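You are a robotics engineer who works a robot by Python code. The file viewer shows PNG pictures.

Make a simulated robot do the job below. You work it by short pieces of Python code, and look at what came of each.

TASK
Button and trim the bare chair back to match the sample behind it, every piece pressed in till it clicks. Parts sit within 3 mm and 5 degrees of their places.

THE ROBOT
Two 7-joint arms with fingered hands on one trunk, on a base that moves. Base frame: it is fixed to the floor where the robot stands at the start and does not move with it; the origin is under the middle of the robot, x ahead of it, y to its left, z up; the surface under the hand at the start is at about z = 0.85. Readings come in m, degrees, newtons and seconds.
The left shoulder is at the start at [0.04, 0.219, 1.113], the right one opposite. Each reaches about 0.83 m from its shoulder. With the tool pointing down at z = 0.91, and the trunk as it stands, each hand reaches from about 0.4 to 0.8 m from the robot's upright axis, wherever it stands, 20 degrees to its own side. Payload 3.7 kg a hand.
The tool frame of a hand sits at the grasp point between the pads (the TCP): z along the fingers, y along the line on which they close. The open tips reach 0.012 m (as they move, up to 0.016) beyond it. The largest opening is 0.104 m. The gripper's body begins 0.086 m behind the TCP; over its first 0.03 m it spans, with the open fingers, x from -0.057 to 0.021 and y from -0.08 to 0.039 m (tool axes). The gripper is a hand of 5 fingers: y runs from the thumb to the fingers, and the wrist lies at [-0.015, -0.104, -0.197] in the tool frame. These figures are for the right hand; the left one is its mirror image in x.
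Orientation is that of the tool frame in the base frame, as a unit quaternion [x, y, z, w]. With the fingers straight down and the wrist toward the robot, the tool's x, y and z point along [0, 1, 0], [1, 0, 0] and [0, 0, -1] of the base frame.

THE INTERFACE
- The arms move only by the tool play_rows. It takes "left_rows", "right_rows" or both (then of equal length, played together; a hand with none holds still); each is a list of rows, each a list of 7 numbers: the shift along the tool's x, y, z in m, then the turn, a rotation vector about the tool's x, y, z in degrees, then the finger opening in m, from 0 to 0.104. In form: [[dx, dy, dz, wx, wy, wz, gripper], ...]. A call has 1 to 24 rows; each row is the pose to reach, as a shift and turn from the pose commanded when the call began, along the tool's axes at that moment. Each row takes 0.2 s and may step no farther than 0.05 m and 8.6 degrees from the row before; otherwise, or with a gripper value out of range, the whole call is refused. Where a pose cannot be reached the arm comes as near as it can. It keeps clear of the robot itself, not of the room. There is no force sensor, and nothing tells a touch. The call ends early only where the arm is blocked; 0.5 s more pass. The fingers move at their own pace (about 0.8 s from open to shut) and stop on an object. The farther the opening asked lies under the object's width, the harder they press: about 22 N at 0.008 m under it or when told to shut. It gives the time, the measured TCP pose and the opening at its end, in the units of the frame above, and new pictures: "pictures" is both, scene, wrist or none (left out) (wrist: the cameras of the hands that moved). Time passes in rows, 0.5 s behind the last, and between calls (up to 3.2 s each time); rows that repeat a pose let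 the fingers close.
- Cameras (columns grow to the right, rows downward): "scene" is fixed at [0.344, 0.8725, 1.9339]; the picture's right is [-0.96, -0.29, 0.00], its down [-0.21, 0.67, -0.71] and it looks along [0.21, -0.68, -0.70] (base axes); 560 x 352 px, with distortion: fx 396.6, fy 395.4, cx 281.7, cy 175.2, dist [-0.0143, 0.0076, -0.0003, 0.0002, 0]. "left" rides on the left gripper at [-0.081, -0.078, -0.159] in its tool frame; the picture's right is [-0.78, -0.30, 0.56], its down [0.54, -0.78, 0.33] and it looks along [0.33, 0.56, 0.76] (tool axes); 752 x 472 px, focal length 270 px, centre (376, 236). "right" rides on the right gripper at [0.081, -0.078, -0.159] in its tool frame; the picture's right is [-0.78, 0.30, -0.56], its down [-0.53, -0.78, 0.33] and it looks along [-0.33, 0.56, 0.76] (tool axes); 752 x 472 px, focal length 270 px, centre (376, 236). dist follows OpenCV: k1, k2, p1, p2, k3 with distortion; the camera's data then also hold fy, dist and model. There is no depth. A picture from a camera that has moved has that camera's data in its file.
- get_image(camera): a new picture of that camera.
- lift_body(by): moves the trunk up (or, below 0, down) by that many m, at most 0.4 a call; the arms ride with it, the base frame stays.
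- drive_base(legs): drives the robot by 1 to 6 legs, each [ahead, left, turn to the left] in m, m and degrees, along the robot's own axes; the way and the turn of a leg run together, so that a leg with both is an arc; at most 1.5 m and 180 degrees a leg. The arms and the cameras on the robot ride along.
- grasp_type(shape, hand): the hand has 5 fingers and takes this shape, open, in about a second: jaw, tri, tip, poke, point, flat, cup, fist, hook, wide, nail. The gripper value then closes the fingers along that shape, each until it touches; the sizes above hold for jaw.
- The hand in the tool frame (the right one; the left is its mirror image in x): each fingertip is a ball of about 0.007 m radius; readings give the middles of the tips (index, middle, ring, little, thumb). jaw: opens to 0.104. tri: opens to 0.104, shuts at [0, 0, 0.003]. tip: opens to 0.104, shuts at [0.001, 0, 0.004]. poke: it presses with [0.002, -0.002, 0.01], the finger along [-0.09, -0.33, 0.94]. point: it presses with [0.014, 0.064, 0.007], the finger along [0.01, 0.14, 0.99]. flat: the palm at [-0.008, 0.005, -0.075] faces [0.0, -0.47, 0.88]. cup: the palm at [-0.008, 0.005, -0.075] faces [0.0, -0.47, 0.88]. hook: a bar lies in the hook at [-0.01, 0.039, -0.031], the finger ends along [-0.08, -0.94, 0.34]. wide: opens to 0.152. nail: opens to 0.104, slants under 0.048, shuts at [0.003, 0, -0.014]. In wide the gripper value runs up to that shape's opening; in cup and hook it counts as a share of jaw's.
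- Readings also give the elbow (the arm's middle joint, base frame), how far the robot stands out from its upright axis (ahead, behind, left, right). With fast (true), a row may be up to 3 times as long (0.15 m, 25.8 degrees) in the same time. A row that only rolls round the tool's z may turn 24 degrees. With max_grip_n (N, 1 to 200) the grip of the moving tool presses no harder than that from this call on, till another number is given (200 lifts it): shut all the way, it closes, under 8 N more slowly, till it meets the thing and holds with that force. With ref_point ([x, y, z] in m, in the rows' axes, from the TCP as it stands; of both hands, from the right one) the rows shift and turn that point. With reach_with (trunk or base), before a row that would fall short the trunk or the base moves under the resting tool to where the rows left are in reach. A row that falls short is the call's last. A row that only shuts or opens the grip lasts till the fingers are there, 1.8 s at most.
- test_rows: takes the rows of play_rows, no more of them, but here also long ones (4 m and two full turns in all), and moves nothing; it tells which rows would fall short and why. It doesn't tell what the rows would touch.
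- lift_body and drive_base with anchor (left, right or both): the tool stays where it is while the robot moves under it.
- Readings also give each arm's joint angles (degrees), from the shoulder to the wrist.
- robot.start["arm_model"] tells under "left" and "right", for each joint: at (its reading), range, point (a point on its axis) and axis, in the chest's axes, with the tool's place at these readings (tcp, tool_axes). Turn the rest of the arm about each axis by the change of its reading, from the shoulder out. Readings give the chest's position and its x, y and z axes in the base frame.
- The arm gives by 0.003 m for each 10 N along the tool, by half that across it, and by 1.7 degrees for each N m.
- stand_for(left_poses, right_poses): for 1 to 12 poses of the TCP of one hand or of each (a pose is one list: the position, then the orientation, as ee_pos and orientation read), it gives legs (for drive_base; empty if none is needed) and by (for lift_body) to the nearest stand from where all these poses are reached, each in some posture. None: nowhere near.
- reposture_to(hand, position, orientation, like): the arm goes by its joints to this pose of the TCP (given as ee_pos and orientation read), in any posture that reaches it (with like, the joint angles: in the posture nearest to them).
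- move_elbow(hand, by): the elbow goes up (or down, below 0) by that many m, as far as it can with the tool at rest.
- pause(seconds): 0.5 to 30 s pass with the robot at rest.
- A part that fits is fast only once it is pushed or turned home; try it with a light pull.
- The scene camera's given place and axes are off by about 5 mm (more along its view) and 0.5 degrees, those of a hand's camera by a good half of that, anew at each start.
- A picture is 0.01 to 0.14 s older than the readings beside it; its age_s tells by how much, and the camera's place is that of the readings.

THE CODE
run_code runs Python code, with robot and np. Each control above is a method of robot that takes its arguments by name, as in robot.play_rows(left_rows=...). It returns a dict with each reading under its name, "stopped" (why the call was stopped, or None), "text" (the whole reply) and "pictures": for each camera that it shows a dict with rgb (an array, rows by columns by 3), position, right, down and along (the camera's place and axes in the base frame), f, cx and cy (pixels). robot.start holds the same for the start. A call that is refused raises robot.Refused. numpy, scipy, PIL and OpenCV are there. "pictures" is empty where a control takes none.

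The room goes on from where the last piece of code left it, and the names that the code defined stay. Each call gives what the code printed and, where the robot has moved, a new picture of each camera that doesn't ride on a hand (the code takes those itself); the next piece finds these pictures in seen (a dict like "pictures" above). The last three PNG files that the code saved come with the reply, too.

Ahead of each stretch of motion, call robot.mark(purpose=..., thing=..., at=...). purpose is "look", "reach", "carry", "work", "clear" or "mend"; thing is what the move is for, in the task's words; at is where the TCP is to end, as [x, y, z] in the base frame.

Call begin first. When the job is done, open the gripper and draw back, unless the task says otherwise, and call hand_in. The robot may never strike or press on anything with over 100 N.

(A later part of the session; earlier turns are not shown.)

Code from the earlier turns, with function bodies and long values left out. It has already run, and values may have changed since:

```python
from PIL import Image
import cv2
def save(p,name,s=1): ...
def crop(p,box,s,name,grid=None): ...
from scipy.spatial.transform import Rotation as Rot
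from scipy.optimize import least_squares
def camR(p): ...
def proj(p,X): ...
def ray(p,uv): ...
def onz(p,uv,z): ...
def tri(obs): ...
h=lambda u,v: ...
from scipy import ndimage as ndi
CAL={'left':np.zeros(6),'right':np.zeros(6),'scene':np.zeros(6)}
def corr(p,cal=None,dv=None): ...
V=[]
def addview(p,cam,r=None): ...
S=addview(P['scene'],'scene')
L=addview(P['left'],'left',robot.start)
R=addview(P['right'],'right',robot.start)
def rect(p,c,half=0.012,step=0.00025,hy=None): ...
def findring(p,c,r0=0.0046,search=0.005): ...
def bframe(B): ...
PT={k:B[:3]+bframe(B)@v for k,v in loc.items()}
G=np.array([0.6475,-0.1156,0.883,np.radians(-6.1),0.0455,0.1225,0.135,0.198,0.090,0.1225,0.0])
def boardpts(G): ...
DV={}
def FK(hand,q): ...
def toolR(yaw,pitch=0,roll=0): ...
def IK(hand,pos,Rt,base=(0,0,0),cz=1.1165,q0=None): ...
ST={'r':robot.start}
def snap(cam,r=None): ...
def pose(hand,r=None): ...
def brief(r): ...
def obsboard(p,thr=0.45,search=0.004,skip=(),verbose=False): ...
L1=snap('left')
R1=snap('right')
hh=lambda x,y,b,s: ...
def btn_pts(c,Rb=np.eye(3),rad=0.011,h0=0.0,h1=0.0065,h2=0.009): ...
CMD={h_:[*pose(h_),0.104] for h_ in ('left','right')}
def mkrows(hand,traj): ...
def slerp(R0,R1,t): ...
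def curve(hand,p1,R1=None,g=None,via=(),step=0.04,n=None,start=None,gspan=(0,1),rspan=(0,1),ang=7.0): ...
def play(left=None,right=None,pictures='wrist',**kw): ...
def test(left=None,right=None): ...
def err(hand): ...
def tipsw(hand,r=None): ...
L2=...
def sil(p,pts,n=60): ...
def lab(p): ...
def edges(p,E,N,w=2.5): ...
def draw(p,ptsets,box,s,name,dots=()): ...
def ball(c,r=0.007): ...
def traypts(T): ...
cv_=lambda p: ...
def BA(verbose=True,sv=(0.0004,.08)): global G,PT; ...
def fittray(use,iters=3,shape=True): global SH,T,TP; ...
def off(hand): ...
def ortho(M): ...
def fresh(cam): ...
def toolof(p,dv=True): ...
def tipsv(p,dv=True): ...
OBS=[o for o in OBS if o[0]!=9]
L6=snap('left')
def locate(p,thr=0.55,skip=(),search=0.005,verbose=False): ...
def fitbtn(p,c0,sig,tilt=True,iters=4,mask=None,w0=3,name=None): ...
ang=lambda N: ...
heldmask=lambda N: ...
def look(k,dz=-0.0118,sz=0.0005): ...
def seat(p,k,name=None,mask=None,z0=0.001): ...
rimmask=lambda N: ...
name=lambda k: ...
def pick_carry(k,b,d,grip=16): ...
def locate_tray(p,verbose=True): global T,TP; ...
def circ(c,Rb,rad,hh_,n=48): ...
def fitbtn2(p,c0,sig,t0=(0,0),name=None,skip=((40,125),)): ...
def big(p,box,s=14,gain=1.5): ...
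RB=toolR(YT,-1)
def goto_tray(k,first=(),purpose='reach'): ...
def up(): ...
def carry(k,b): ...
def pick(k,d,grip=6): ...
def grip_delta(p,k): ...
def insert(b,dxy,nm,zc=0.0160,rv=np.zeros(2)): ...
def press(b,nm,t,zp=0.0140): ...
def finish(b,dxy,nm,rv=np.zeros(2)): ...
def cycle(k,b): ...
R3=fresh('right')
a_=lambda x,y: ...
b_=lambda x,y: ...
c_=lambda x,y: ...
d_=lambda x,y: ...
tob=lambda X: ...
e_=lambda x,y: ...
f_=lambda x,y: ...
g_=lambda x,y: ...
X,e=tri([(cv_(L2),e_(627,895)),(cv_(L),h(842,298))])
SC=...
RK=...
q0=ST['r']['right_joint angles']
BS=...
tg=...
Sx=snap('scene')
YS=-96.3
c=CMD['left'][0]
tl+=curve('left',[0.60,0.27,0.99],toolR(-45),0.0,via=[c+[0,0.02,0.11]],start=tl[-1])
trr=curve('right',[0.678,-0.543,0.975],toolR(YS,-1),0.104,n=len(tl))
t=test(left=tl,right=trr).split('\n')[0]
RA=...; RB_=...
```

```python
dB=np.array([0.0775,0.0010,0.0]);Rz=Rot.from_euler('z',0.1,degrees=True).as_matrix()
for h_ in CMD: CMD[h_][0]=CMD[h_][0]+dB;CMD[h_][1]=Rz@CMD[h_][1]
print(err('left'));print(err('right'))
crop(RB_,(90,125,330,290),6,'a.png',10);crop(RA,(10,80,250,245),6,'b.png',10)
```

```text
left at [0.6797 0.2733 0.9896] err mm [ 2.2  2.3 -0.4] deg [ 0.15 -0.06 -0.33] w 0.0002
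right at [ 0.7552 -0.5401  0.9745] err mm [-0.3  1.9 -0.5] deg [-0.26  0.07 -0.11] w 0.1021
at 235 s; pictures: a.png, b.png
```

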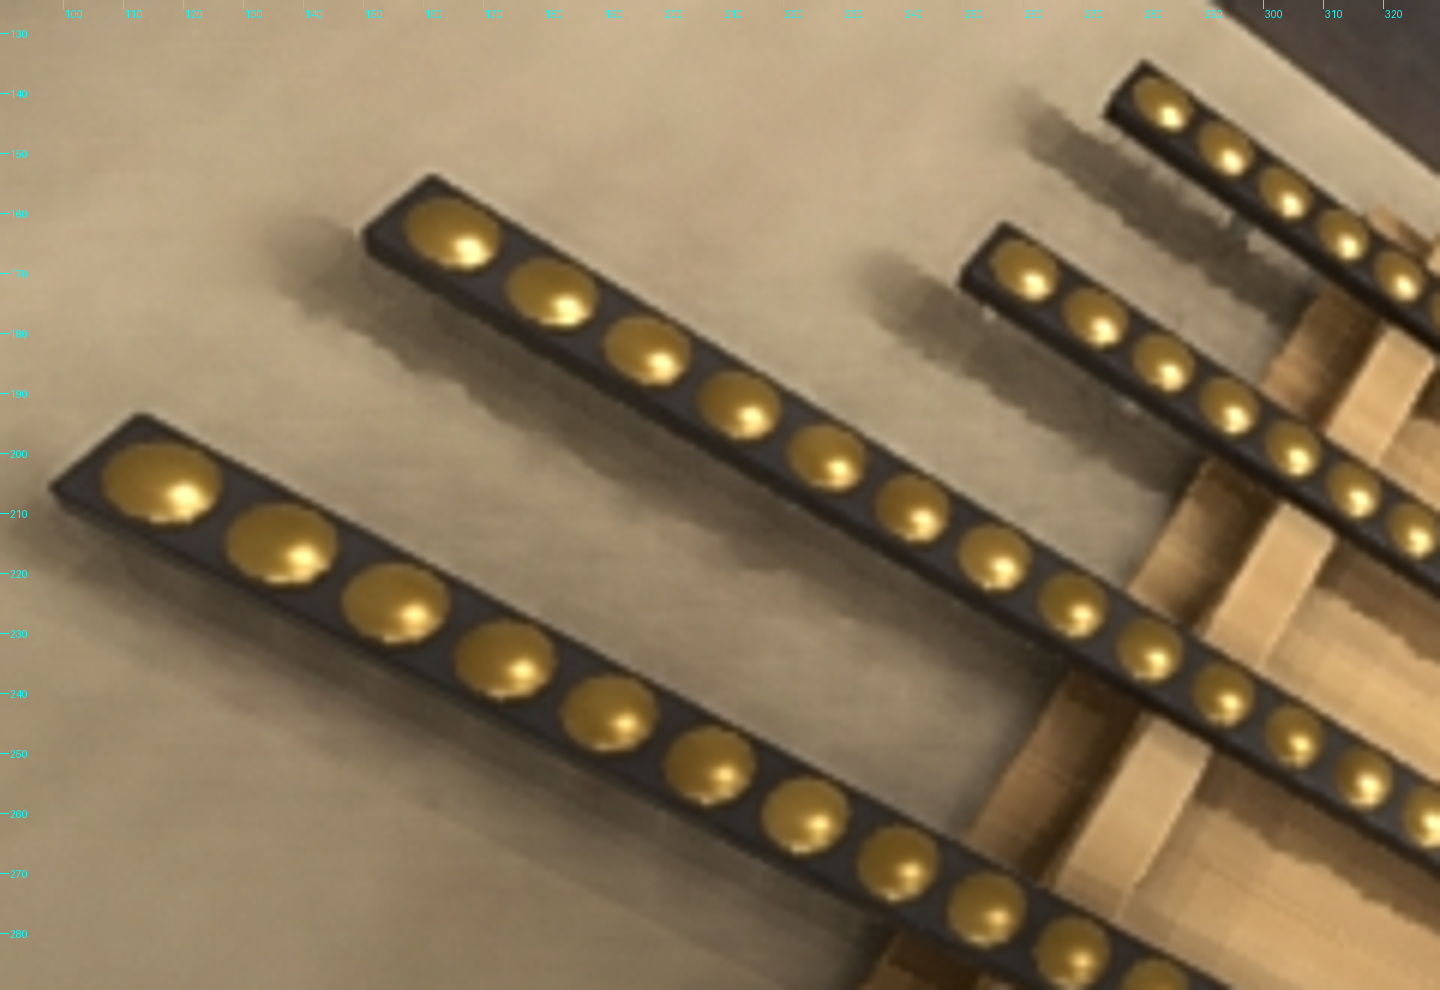

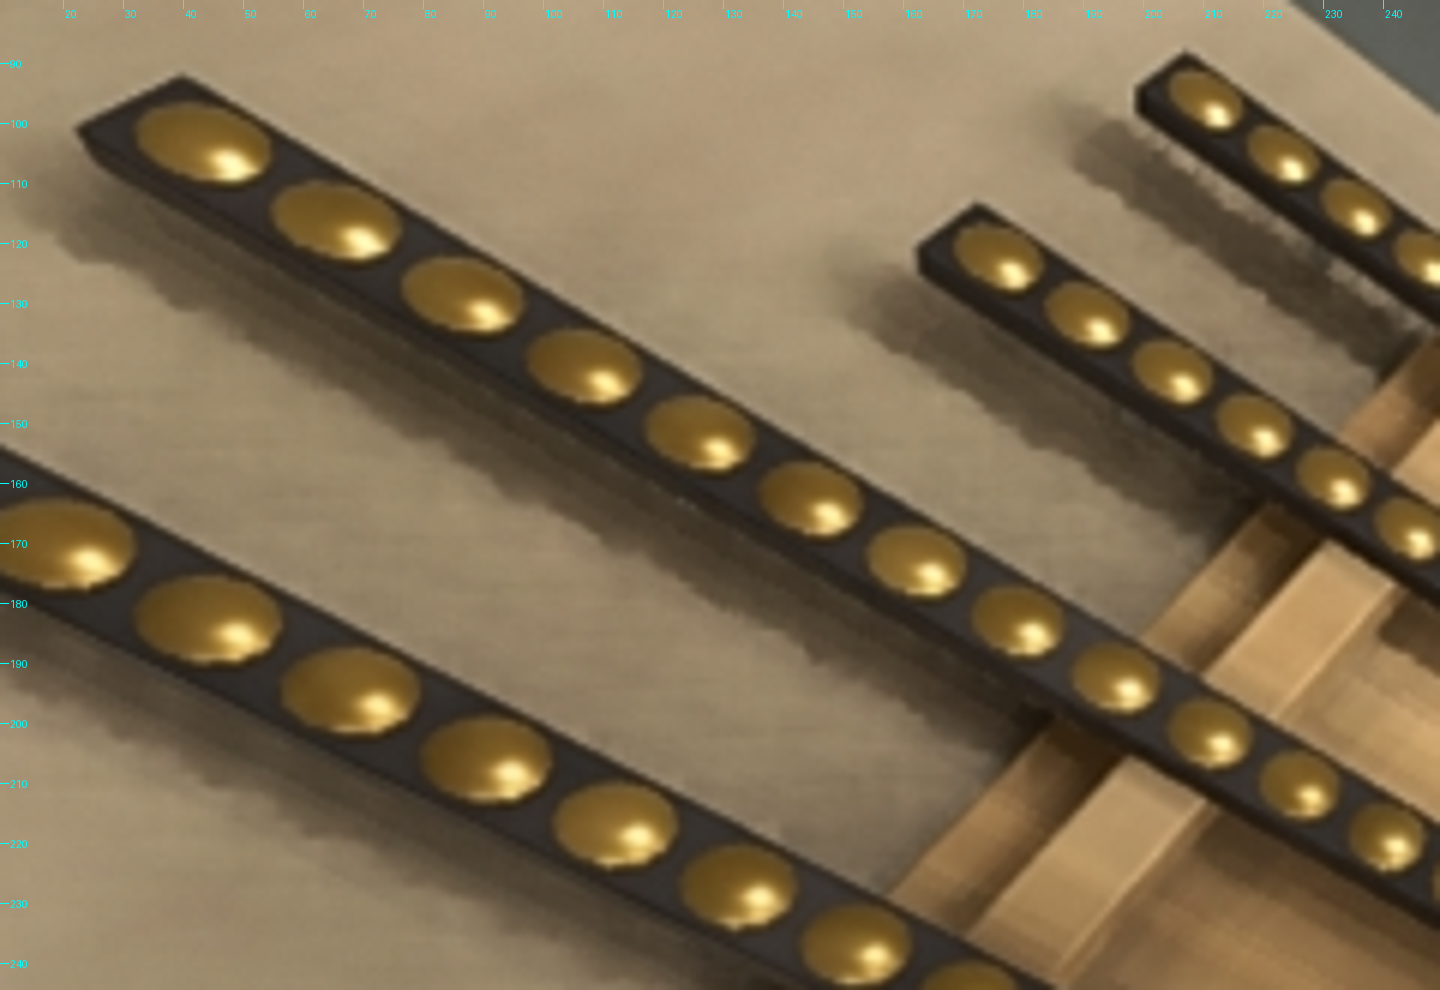

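```python
STUD=np.array([0.005,0.0025])
NST={'L':26,'S':18};PIT={'L':0.36/26,'S':0.24/18}
def stud_pts(c,Rb=np.eye(3)):
    a=np.linspace(0,2*np.pi,36,endpoint=False);cs=np.c_[np.cos(a),np.sin(a)]
    return np.vstack([np.c_[cs*STUD[0]*np.cos(e),np.full(36,STUD[1]*np.sin(e))] for e in np.radians([0,15,30,45,60,75])])@Rb.T+c
def edges_b(p,E,N,w):
    t=np.arange(-w-1,w+1.01,0.25);xy=E[:,None]+t[None,:,None]*N[:,None]
    v=ndi.map_coordinates(np.minimum(lab(V[p['id']])[...,2],32),[xy[...,1],xy[...,0]],order=1,mode='nearest')
    g=np.clip(-ndi.gaussian_filter1d(v,2,axis=1,order=1)*4,1e-3,None)[:,4:-4];t=t[4:-4]
    i=(g*np.exp(-0.5*(t/(w*1.2))**2)).argmax(1);m=(np.abs(t[None]-t[i][:,None])<=1.01)*g**2
    return (m*t).sum(1)/m.sum(1),g[np.arange(len(i)),i]
def findstud(q,c,Rb=np.eye(3),w=3):
    E,N=sil(q,stud_pts(c,Rb),24);d=np.zeros(3);A=np.c_[N,np.ones(24)]
    for ww in (w,w*0.6,1.2):
        t,g=edges_b(q,E+d[:2],N,ww);t=t+N@d[:2];wt=np.minimum(g/6,1)
        for it in range(4):
            d=np.linalg.lstsq(np.vstack([A*wt[:,None],[[0,0,0.5]]]),np.r_[t*wt,0],rcond=None)[0];e=t-A@d;wt=np.minimum(g/6,1)/np.sqrt(1+(e/0.35)**2)
    return proj(q,c)[0]+d[:2],d[2],float(np.median(np.abs(e))),float(np.percentile(g,25))
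def sR(x): return Rot.from_euler('ZYX',x[3:6]).as_matrix()   # yaw, pitch, roll; x along the strip; origin: middle of the bar's top
def studs(x,ty):
    n=NST[ty];return x[:3]+np.outer((np.arange(n)-(n-1)/2)*PIT[ty],sR(x)[:,0])
HANDR=np.array([(752,315),(660,318),(560,248),(478,190),(445,190),(402,203),(376,220),(380,238),(398,248),(420,256),(440,256),(435,275),(392,305),(378,338),(345,350),(326,385),(335,403),(420,378),(478,345),(500,415),(555,472),(752,472)],np.float32)
def obsstuds(p,x,ty,w=3,poly=None,margin=8):
    q=cv_(p);o=[];Rb=sR(x)
    for i,c in enumerate(studs(x,ty)):
        if (c-q['position'])@q['along']<0.04: continue
        uv=proj(q,c)[0]
        if not(14<uv[0]<738 and 14<uv[1]<458): continue
        if poly is not None and cv2.pointPolygonTest(poly,(float(uv[0]),float(uv[1])),True)>-margin: continue
        u,dr,e,g=findstud(q,c,Rb,w)
        if e<0.3 and g>4 and abs(dr)<1.2: o.append((i,u,dr))
    return o
SX={k:np.r_[v,np.radians(-6.15),0,0] for k,v in RK.items()}
for p in (R3,RA,RB_):
    for k,x in SX.items():
        o=obsstuds(p,x,k[0],4,HANDR);S_=studs(x,k[0])
        print(p['id'],k,len(o),np.mean([dr for _,_,dr in o]).round(2) if o else '',[(i,)+tuple((u-proj(cv_(p),S_[i])[0]).round(1)) for i,u,_ in o[::max(1,len(o)//3)]])
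draw(cv_(RB_),[stud_pts(c) for k,x in SX.items() for c in studs(x,k[0])],(90,125,400,360),4,'a.png');
```

```text
77 L1 26 0.03 [(0, np.float64(-0.0), np.float64(-0.2)), (8, np.float64(-0.1), np.float64(-0.1)), (16, np.float64(-0.5), np.float64(0.2)), (24, np.float64(-0.5), np.float64(0.2))]
77 L2 26 -0.02 [(0, np.float64(0.3), np.float64(-0.1)), (8, np.float64(0.0), np.float64(0.2)), (16, np.float64(-0.1), np.float64(0.4)), (24, np.float64(-0.2), np.float64(0.5))]
77 S1 18 -0.11 [(0, np.float64(0.3), np.float64(-0.5)), (6, np.float64(0.1), np.float64(-0.1)), (12, np.float64(0.1), np.float64(0.2))]
77 S2 18 -0.16 [(0, np.float64(0.4), np.float64(-0.3)), (6, np.float64(0.2), np.float64(0.0)), (12, np.float64(0.2), np.float64(0.3))]
80 L1 20 0.18 [(4, np.float64(-1.3), np.float64(0.8)), (10, np.float64(-1.7), np.float64(0.6)), (16, np.float64(-1.8), np.float64(0.6)), (22, np.float64(-1.9), np.float64(0.7))]
80 L2 24 0.14 [(2, np.float64(-0.9), np.float64(0.7)), (10, np.float64(-1.1), np.float64(0.5)), (18, np.float64(-0.9), np.float64(0.7))]
80 S1 18 0.09 [(0, np.float64(-1.1), np.float64(0.3)), (6, np.float64(-1.0), np.float64(0.3)), (12, np.float64(-0.9), np.float64(0.4))]
80 S2 16 0.02 [(2, np.float64(-1.0), np.float64(0.1)), (7, np.float64(-0.8), np.float64(0.3)), (12, np.float64(-0.6), np.float64(0.2)), (17, np.float64(-0.3), np.float64(0.3))]
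82 L1 18 0.2 [(8, np.float64(-0.7), np.float64(1.7)), (14, np.float64(-1.1), np.float64(1.6)), (20, np.float64(-2.0), np.float64(1.2))]
82 L2 19 0.18 [(7, np.float64(-0.2), np.float64(1.3)), (13, np.float64(-0.4), np.float64(1.3)), (19, np.float64(-0.9), np.float64(0.9)), (25, np.float64(-1.4), np.float64(0.7))]
82 S1 18 0.09 [(0, np.float64(-0.4), np.float64(0.6)), (6, np.float64(-0.4), np.float64(0.7)), (12, np.float64(-0.6), np.float64(0.7))]
82 S2 11 0.07 [(7, np.float64(-0.3), np.float64(0.6)), (10, np.float64(-0.4), np.float64(0.6)), (13, np.float64(-0.3), np.float64(0.4)), (16, np.float64(-0.2), np.float64(0.2))]
at 235 s; pictures: a.png
```

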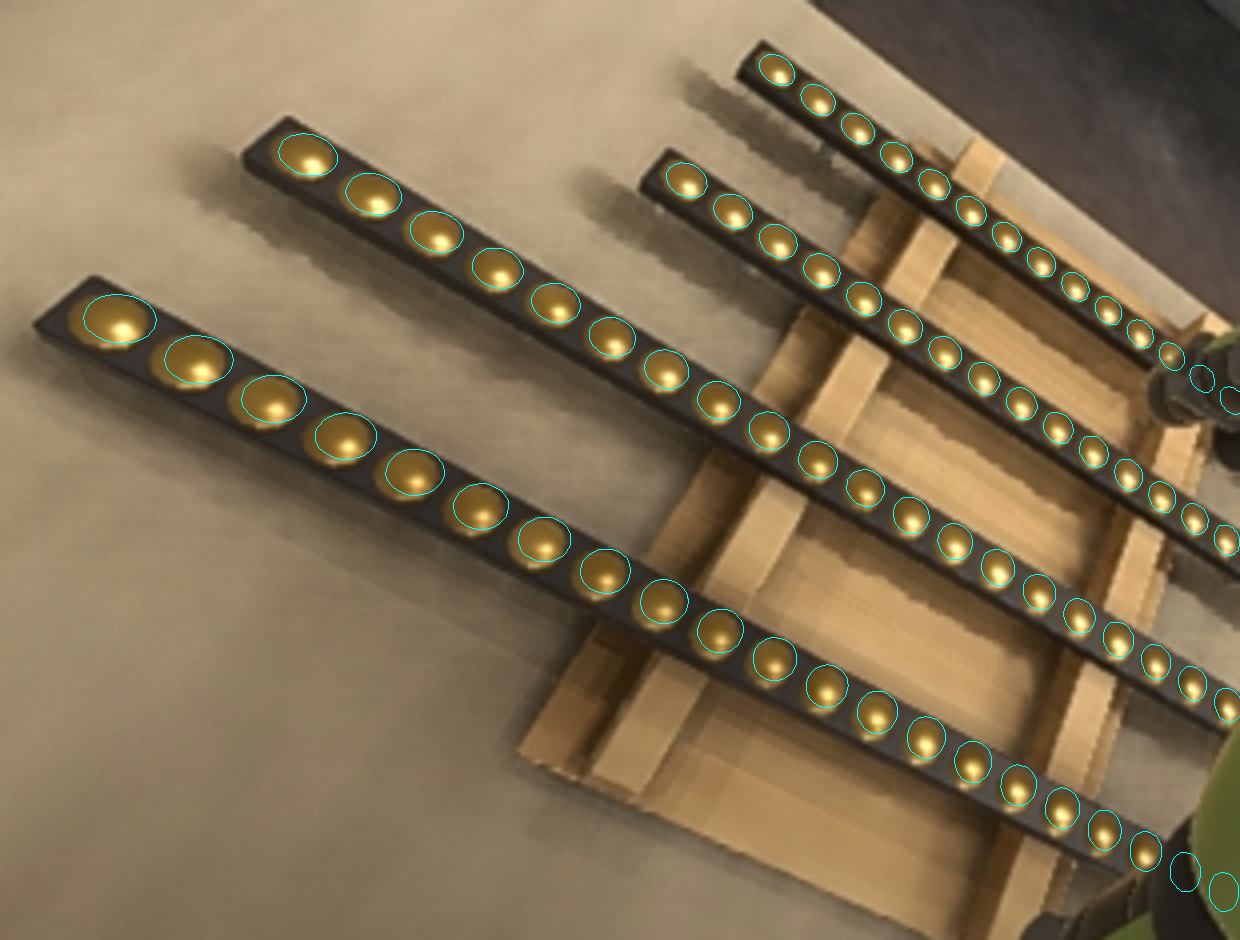

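```python
STUD=np.array([0.0051,0.0025])
RV=[R3,RA,RB_]
SO={(p['id'],k):obsstuds(p,SX[k],k[0],4,HANDR) for p in RV for k in SX}
RTIP=[]
def BAR(extra=()):
    global PIT
    vids=sorted({v for v,_ in SO}|{o[0] for o in OBS if V[o[0]]['cam']=='right'}|{p['id'] for p in extra});ks=list(SX)
    eo={v:[(k,u) for vv,k,u in OBS if vv==v] for v in vids}
    for p in extra: eo[p['id']]=p['ob']
    x0=np.r_[CAL['right'],PIT['L'],PIT['S'],np.concatenate([SX[k][:4] for k in ks]),np.concatenate([DV.get(v,np.zeros(6)) for v in vids])]
    def res(x):
        r=[x[:6]/np.r_[[0.003]*3,[np.radians(.3)]*3]];PIT['L'],PIT['S']=x[6:8]
        sx={k:np.r_[x[8+4*i:12+4*i],0,0] for i,k in enumerate(ks)}
        for j,v in enumerate(vids):
            d=x[24+6*j:30+6*j];q=corr(V[v],x[:6],d);r.append(d/np.r_[[0.0008]*3,[np.radians(.1)]*3])
            if eo[v]: r.append(((proj(q,np.array([PT[k] for k,_ in eo[v]]))-[u for _,u in eo[v]])/0.2).ravel())
            for k in ks:
                o=SO.get((v,k))
                if o: r.append(((proj(q,studs(sx[k],k[0])[[i for i,_,_ in o]])-[u for _,u,_ in o])/0.3).ravel())
        for v,X,uv,s_ in RTIP: r.append((proj(corr(V[v],x[:6]),X)[0]-uv)/s_)
        return np.concatenate(r)
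    s=least_squares(res,x0,x_scale=0.001,loss='soft_l1',f_scale=2.5);x=s.x;res(x)
    CAL['right']=x[:6]
    for i,k in enumerate(ks): SX[k]=np.r_[x[8+4*i:12+4*i],0,0];print(k,SX[k][:3],np.degrees(SX[k][3]).round(2))
    for j,v in enumerate(vids): DV[v]=x[24+6*j:30+6*j]
    sd=np.sqrt(np.diag(np.linalg.pinv(s.jac.T@s.jac)))
    print('cal',x[:3]*1000,np.degrees(x[3:6]),'sd',sd[:3]*1000,'pitch',x[6]*26,x[7]*18,sd[6]*26,'rms',np.sqrt((s.fun**2).mean()))
    print({v:(DV[v][:3]*1000).round(1) for v in vids})
BAR()
def barpts(x,ty,W=0.013,H=0.006,Ln=None):
    Ln=Ln or {'L':0.36,'S':0.24}[ty]
    return np.array([[sx*Ln/2,sy*W/2,z] for sx in(-1,1) for sy in(-1,1) for z in(0,-H)])@sR(x).T+x[:3]
print(toolof(RB_)[0],CMD['right'][0])
draw(cv_(RB_),[barpts(x,k[0]) for k,x in SX.items()],(90,125,330,290),6,'a.png');
draw(cv_(RA),[barpts(x,k[0]) for k,x in SX.items()],(150,80,390,270),6,'b.png');
```

```text
L1 [ 0.7586 -0.5421  0.8777] -6.16
L2 [ 0.7533 -0.5918  0.8777] -6.16
S1 [ 0.7479 -0.6414  0.8776] -6.16
S2 [ 0.7426 -0.691   0.8775] -6.19
cal [ 0.9248 -3.9846  3.781 ] [-0.2411 -0.0579  0.0721] sd [0.6382 0.6249 0.6216] pitch 0.35996999488071085 0.2395186728539012 0.0016410402422831647 rms 0.3468600236746962
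{2: array([ 0.1, -0. , -0.4]), 4: array([0.2, 0.1, 0.7]), 77: array([-0.1, -0.2, -0.5]), 80: array([ 0.4,  0. , -0.5]), 82: array([-0.5, -0.2,  1.1])}
[ 0.7555 -0.5397  0.9744] [ 0.7555 -0.542   0.975 ]
at 235 s; pictures: a.png, b.png
```

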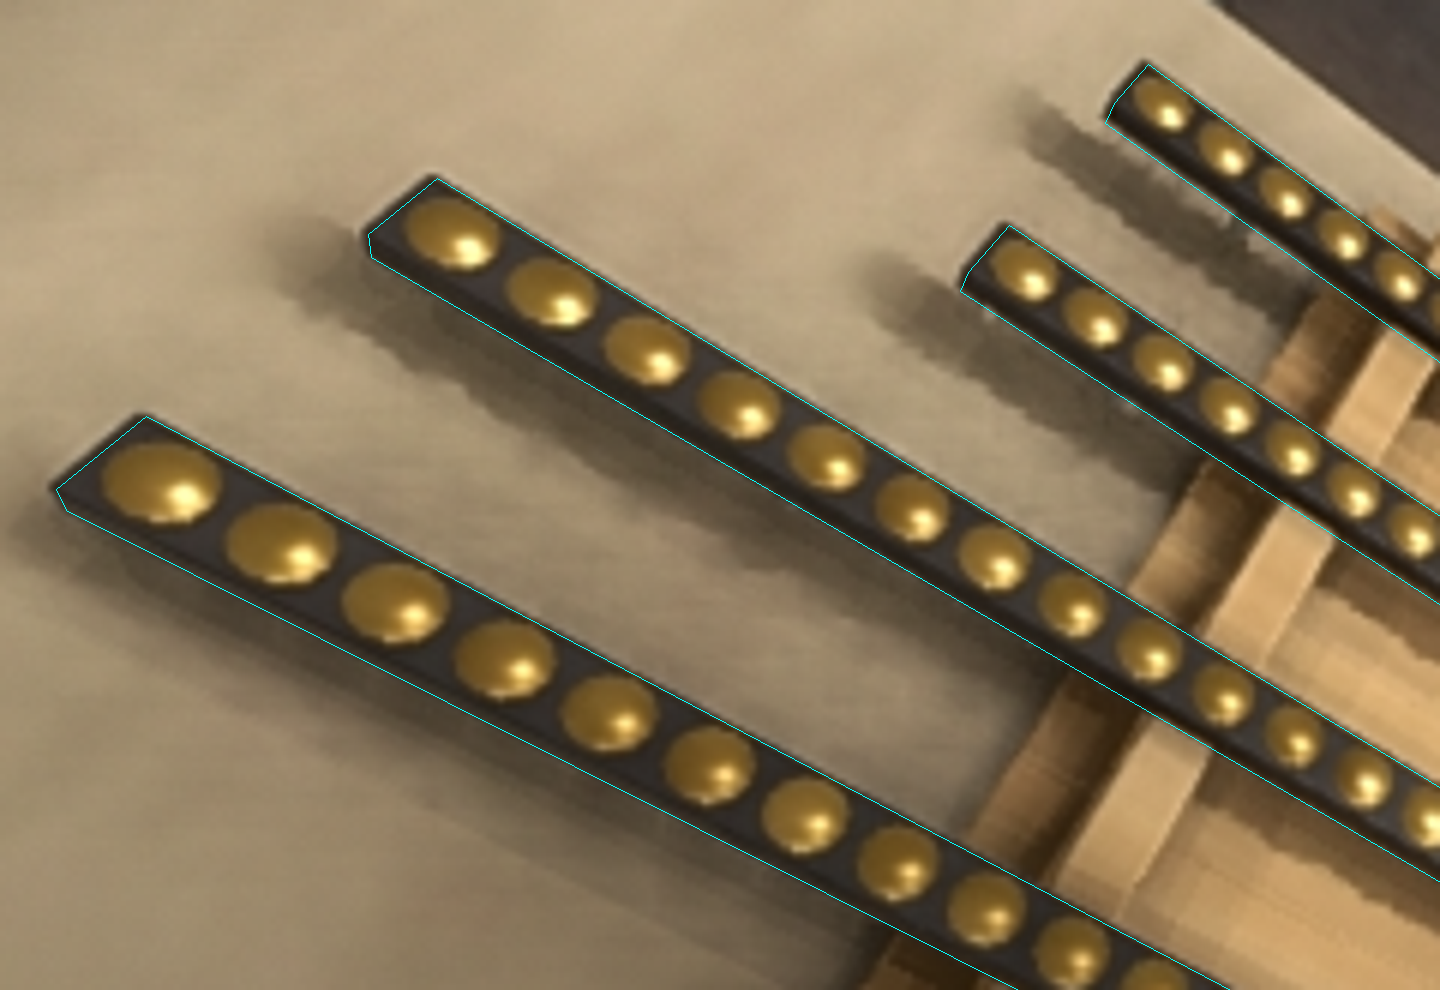

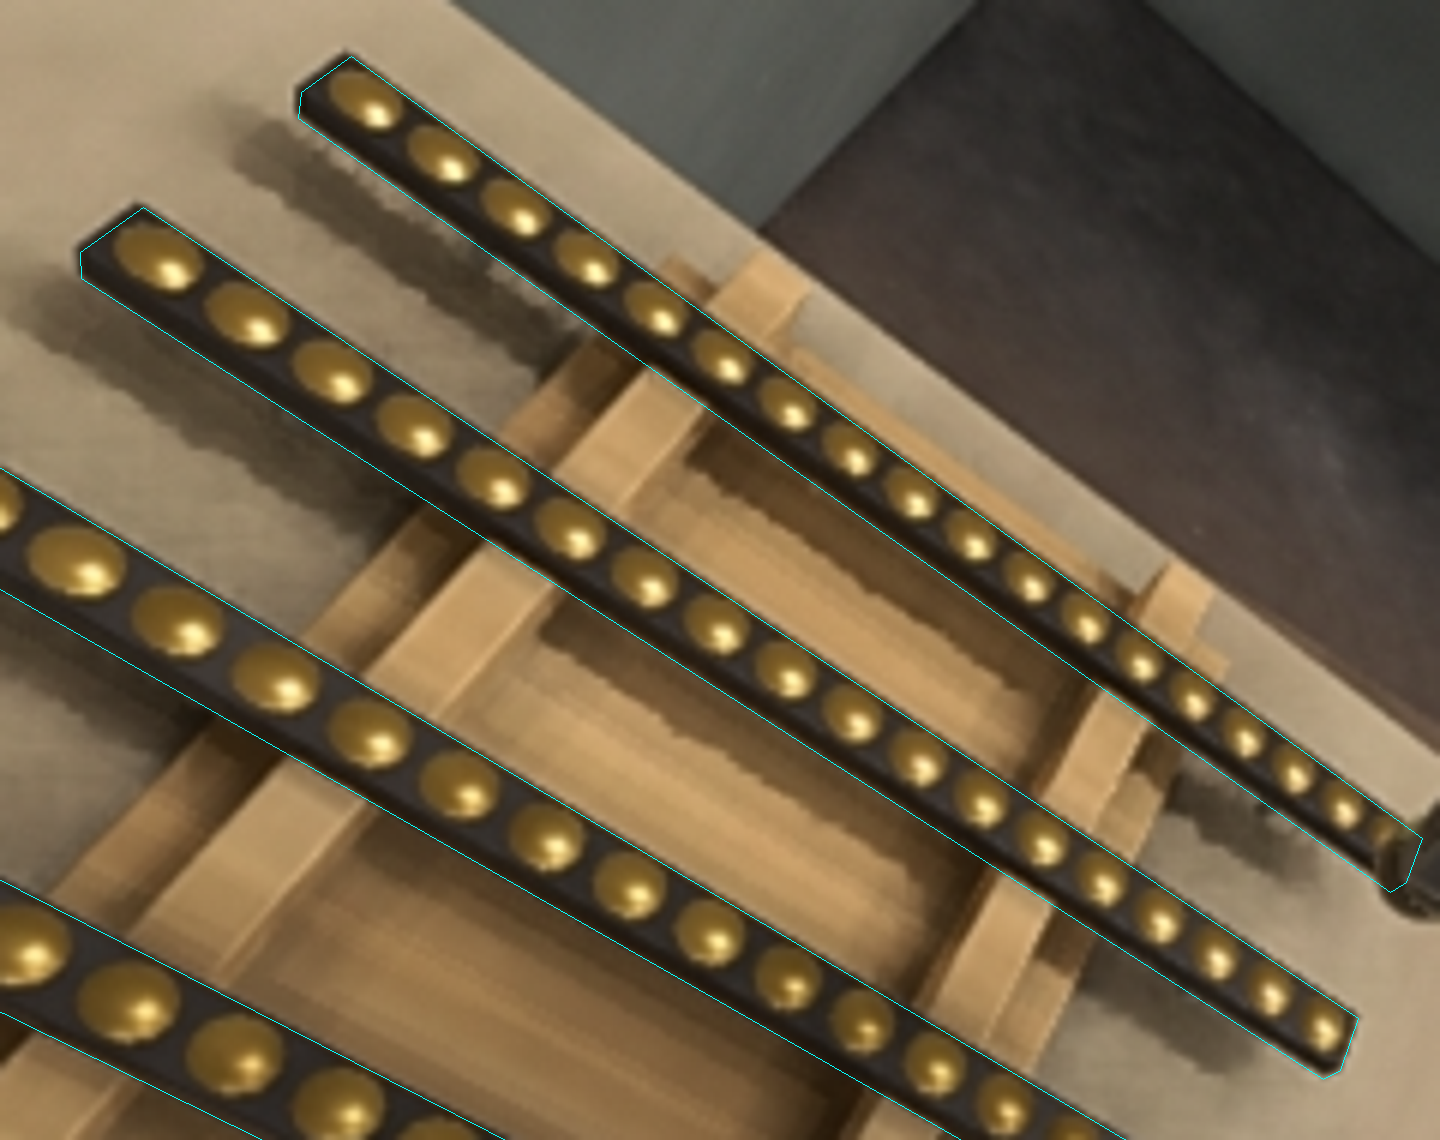

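```python
OFFR=np.array([0,-0.0023,0.0006])   # command minus place
RS=toolR(-96.16,-2)
tg=SX['L1'][:3]+[0,0,0.0012]
robot.mark(purpose='reach',thing='long trim strip',at=list(map(float,tg)))
tr=curve('right',tg+OFFR,RS,0.028,via=[tg+OFFR+[0,0,0.05]],step=0.025,gspan=(0,0.3),n=7)
r=play(right=tr);print(err('right'),r['right_fingertips'],r['right_joint angles'])
RC=snap('right')
for k in SX: SO[(RC['id'],k)]=obsstuds(RC,SX[k],k[0],4,HANDR);print(k,len(SO[(RC['id'],k)]))
BAR();t,Rt=toolof(RC);print(t,tg,np.degrees(Rot.from_matrix(Rt@RS.T).as_rotvec()))
draw(cv_(RC),[ball(x) for x in tipsv(RC)[[0,1,4]]]+[barpts(SX['L1'],'L',H=0.005)],(310,220,430,340),9,'a.png');save(RC,'r.png',2)
```

```text
right at [ 0.7579 -0.5444  0.879 ] err mm [-0.7  0.  -0.5] deg [-0.42 -0.09 -0.03] w 0.0285 [[0.0089, 0.0208, 0.0041], [-0.0088, 0.0213, 0.0037], [-0.0251, -0.007, -0.0548], [-0.0366, -0.0076, -0.0621], [0.0002, -0.0222, 0.0035]] [86.2, 36.0, -91.0, 60.1, -125.6, 104.5, -62.4]
L1 14
L2 12
S1 9
S2 12
L1 [ 0.7587 -0.542   0.8775] -6.15
L2 [ 0.7533 -0.5916  0.8775] -6.14
S1 [ 0.7479 -0.6413  0.8775] -6.14
S2 [ 0.7426 -0.6909  0.8774] -6.18
cal [ 0.8558 -3.9716  3.7377] [-0.2372 -0.0585  0.0697] sd [0.6311 0.612  0.6155] pitch 0.36013876814182816 0.23961523631287726 0.001298897682838342 rms 0.34534624902550964
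{2: array([ 0.2, -0. , -0.4]), 4: array([0.2, 0.1, 0.7]), 77: array([-0.2, -0.1, -0.5]), 80: array([ 0.4,  0.2, -0.5]), 82: array([-0.6, -0. ,  1. ]), 83: array([ 0.1, -0.5,  0. ])}
[ 0.7573 -0.544   0.8785] [ 0.7586 -0.5421  0.8789] [-0.394  -0.1392 -0.1039]
at 238 s; pictures: scene, a.png, r.png
```

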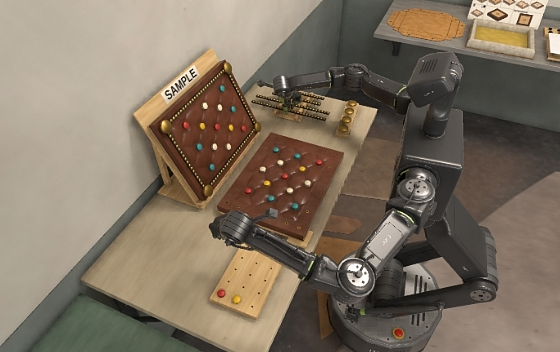

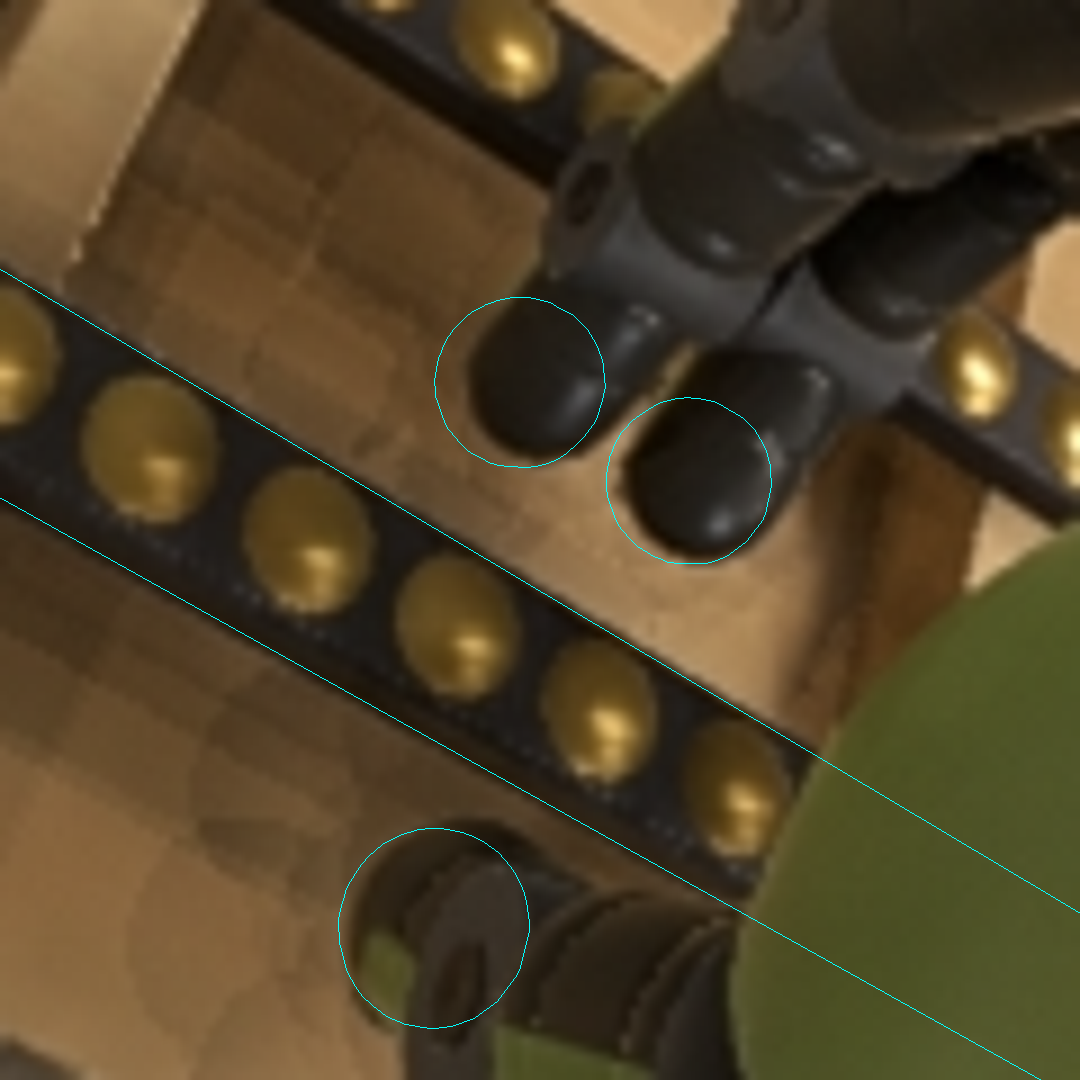

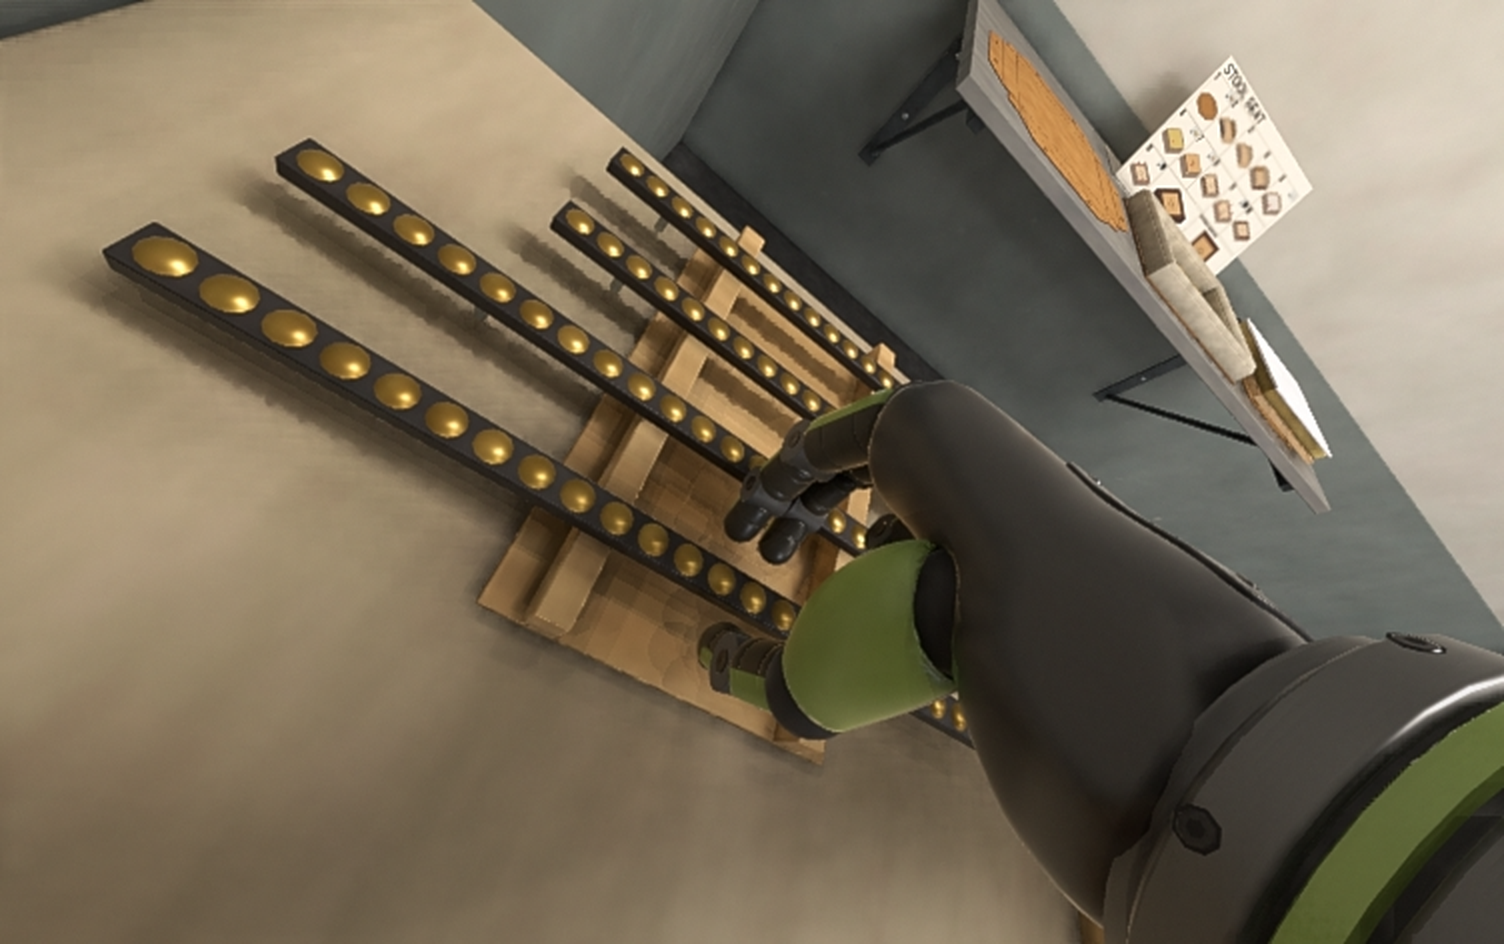

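```python
tw=tipsv(RC,False);bx2=(310,220)
RTIP=[(RC['id'],tw[0],hh(543,380,bx2,9),0.6),(RC['id'],tw[1],hh(703,479,bx2,9),0.6),(RC['id'],tw[4],hh(458,922,bx2,9),1.0)]
BAR();t,Rt=toolof(RC);print(t,tg);print(tipsv(RC)[[0,1,4]])
PINX={'L':0.12,'S':0.09}
dots=[x[:3]+sR(x)@[PINX[k[0]],0,-z] for k,x in SX.items() for z in (0.005,0.010,0.015,0.020)]
draw(cv_(RC),[barpts(x,k[0],H=0.005) for k,x in SX.items()],(200,80,360,200),9,'a.png',dots=dots);
draw(cv_(RC),[ball(x) for x in tipsv(RC)[[0,1,4]]],(310,220,430,340),6,'b.png');
```

```text
L1 [ 0.7594 -0.5415  0.8763] -6.17
L2 [ 0.754  -0.5912  0.8764] -6.16
S1 [ 0.7486 -0.641   0.8763] -6.16
S2 [ 0.7432 -0.6907  0.8763] -6.2
cal [-0.4147 -3.7541  3.6777] [-0.2337 -0.0567  0.0836] sd [0.3631 0.3519 0.6021] pitch 0.3608153659811954 0.24006232382605386 0.0012135123772085317 rms 0.3583681287343082
{2: array([ 1.1, -0.2, -0.4]), 4: array([1.2, 0.1, 0.7]), 77: array([ 0.1, -0.3, -0.3]), 80: array([ 0.5,  0.4, -0.5]), 82: array([-0.5,  0.1,  1. ]), 83: array([-0. , -0.3,  0.1])}
[ 0.7572 -0.5439  0.8784] [ 0.7586 -0.5421  0.8789]
[[ 0.7638 -0.5657  0.8752]
 [ 0.7462 -0.5642  0.8755]
 [ 0.7599 -0.522   0.874 ]]
at 238 s; pictures: a.png, b.png
```

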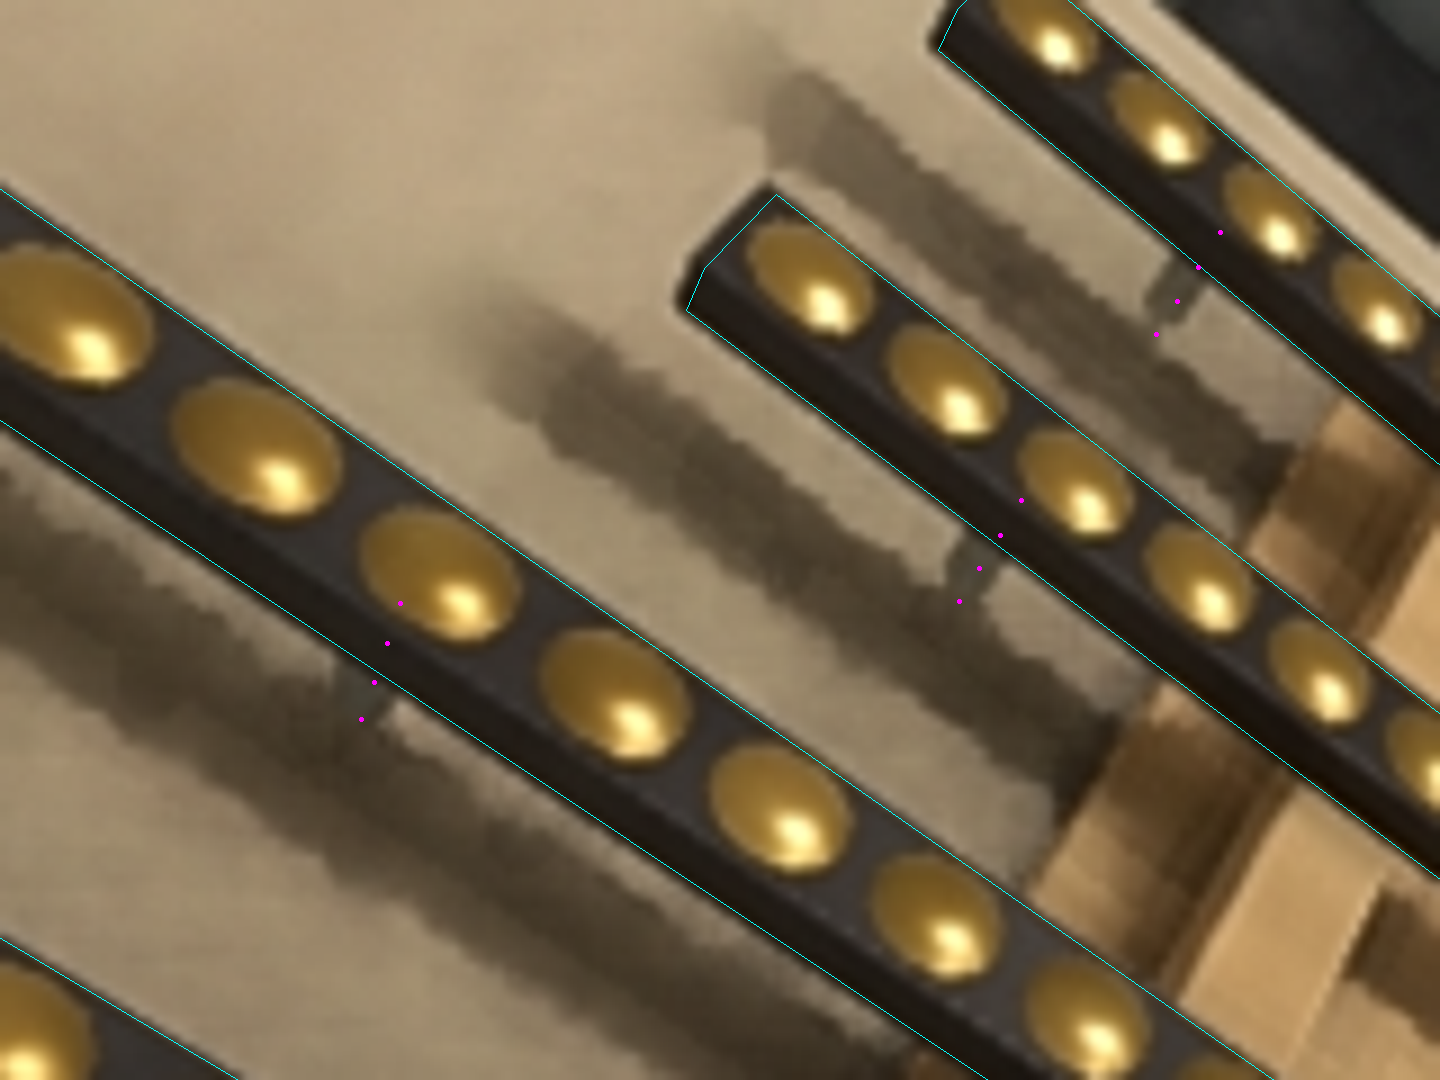

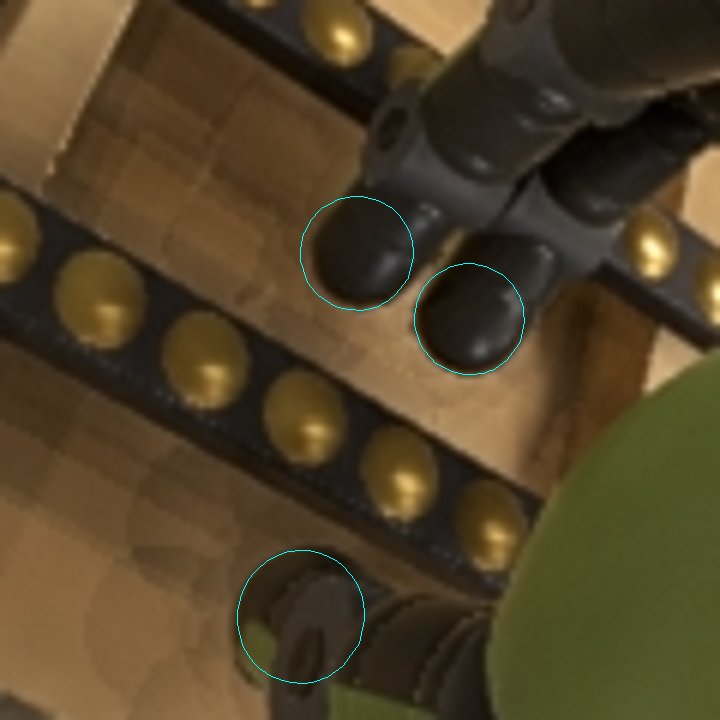

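```python
import textwrap
PIT0={'L':0.344/25,'S':0.224/17}
def BAR(extra=()):
    vids=sorted({v for v,_ in SO}|{o[0] for o in OBS if V[o[0]]['cam']=='right'}|{p['id'] for p in extra});ks=list(SX)
    eo={v:[(k,u) for vv,k,u in OBS if vv==v] for v in vids}
    for p in extra: eo[p['id']]=p['ob']
    x0=np.r_[CAL['right'],np.concatenate([SX[k][:4] for k in ks]),np.concatenate([DV.get(v,np.zeros(6)) for v in vids])]
    def res(x):
        r=[x[:6]/np.r_[[0.003]*3,[np.radians(.3)]*3]]
        sx={k:np.r_[x[6+4*i:10+4*i],0,0] for i,k in enumerate(ks)}
        for j,v in enumerate(vids):
            d=x[22+6*j:28+6*j];q=corr(V[v],x[:6],d);r.append(d/np.r_[[0.0008]*3,[np.radians(.1)]*3])
            if eo[v]: r.append(((proj(q,np.array([PT[k] for k,_ in eo[v]]))-[u for _,u in eo[v]])/0.2).ravel())
            for k in ks:
                o=SO.get((v,k))
                if o: r.append(((proj(q,studs(sx[k],k[0])[[i for i,_,_ in o]])-[u for _,u,_ in o])/0.3).ravel())
        for v,X,uv,s_ in RTIP: r.append((proj(corr(V[v],x[:6]),X)[0]-uv)/s_)
        return np.concatenate(r)
    s=least_squares(res,x0,x_scale=0.001,loss='soft_l1',f_scale=2.5);x=s.x
    CAL['right']=x[:6]
    for i,k in enumerate(ks): SX[k]=np.r_[x[6+4*i:10+4*i],0,0];print(k,SX[k][:3],np.degrees(SX[k][3]).round(2))
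    for j,v in enumerate(vids): DV[v]=x[22+6*j:28+6*j]
    print('cal',x[:3]*1000,np.degrees(x[3:6]),'rms',np.sqrt((s.fun**2).mean()))
    print({v:(DV[v][:3]*1000).round(1) for v in vids})
PIT.update(PIT0);BAR()
print(toolof(RC)[0]);print(tipsv(RC)[[0,1,4]])
dots=[x[:3]+sR(x)@[PINX[k[0]],0,-z] for k,x in SX.items() for z in (0.005,0.011,0.017)]
bars=[barpts(x,k[0],H=0.005) for k,x in SX.items()]
draw(cv_(RC),bars,(200,80,360,200),7,'a.png',dots=dots);
a=draw(cv_(RC),bars,(40,95,110,165),8,None);b=draw(cv_(R3),bars,(125,315,195,385),8,None);c=draw(cv_(R3),bars,(170,65,240,135),8,None)
Image.fromarray(np.hstack([np.array(i) for i in (a,b,c)])).save('b.png')
```

```text
L1 [ 0.7593 -0.5413  0.8784] -6.16
L2 [ 0.7539 -0.5906  0.8784] -6.16
S1 [ 0.7486 -0.6397  0.8786] -6.14
S2 [ 0.7433 -0.6889  0.8786] -6.17
cal [-0.354  -3.8702  4.024 ] [-0.2534 -0.0563  0.0793] rms 0.4339213893193965
{2: array([ 1.1, -0.1, -0.8]), 4: array([1.2, 0.1, 0.4]), 77: array([-1.1, -1.2,  0.6]), 80: array([ 0.7,  0.2, -0.4]), 82: array([0. , 0.2, 1.3]), 83: array([ 0.9, -0.4, -0.4])}
[ 0.7565 -0.5439  0.8794]
[[ 0.7631 -0.5657  0.8762]
 [ 0.7454 -0.5643  0.8765]
 [ 0.7592 -0.5221  0.8749]]
at 238 s; pictures: a.png, b.png
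```

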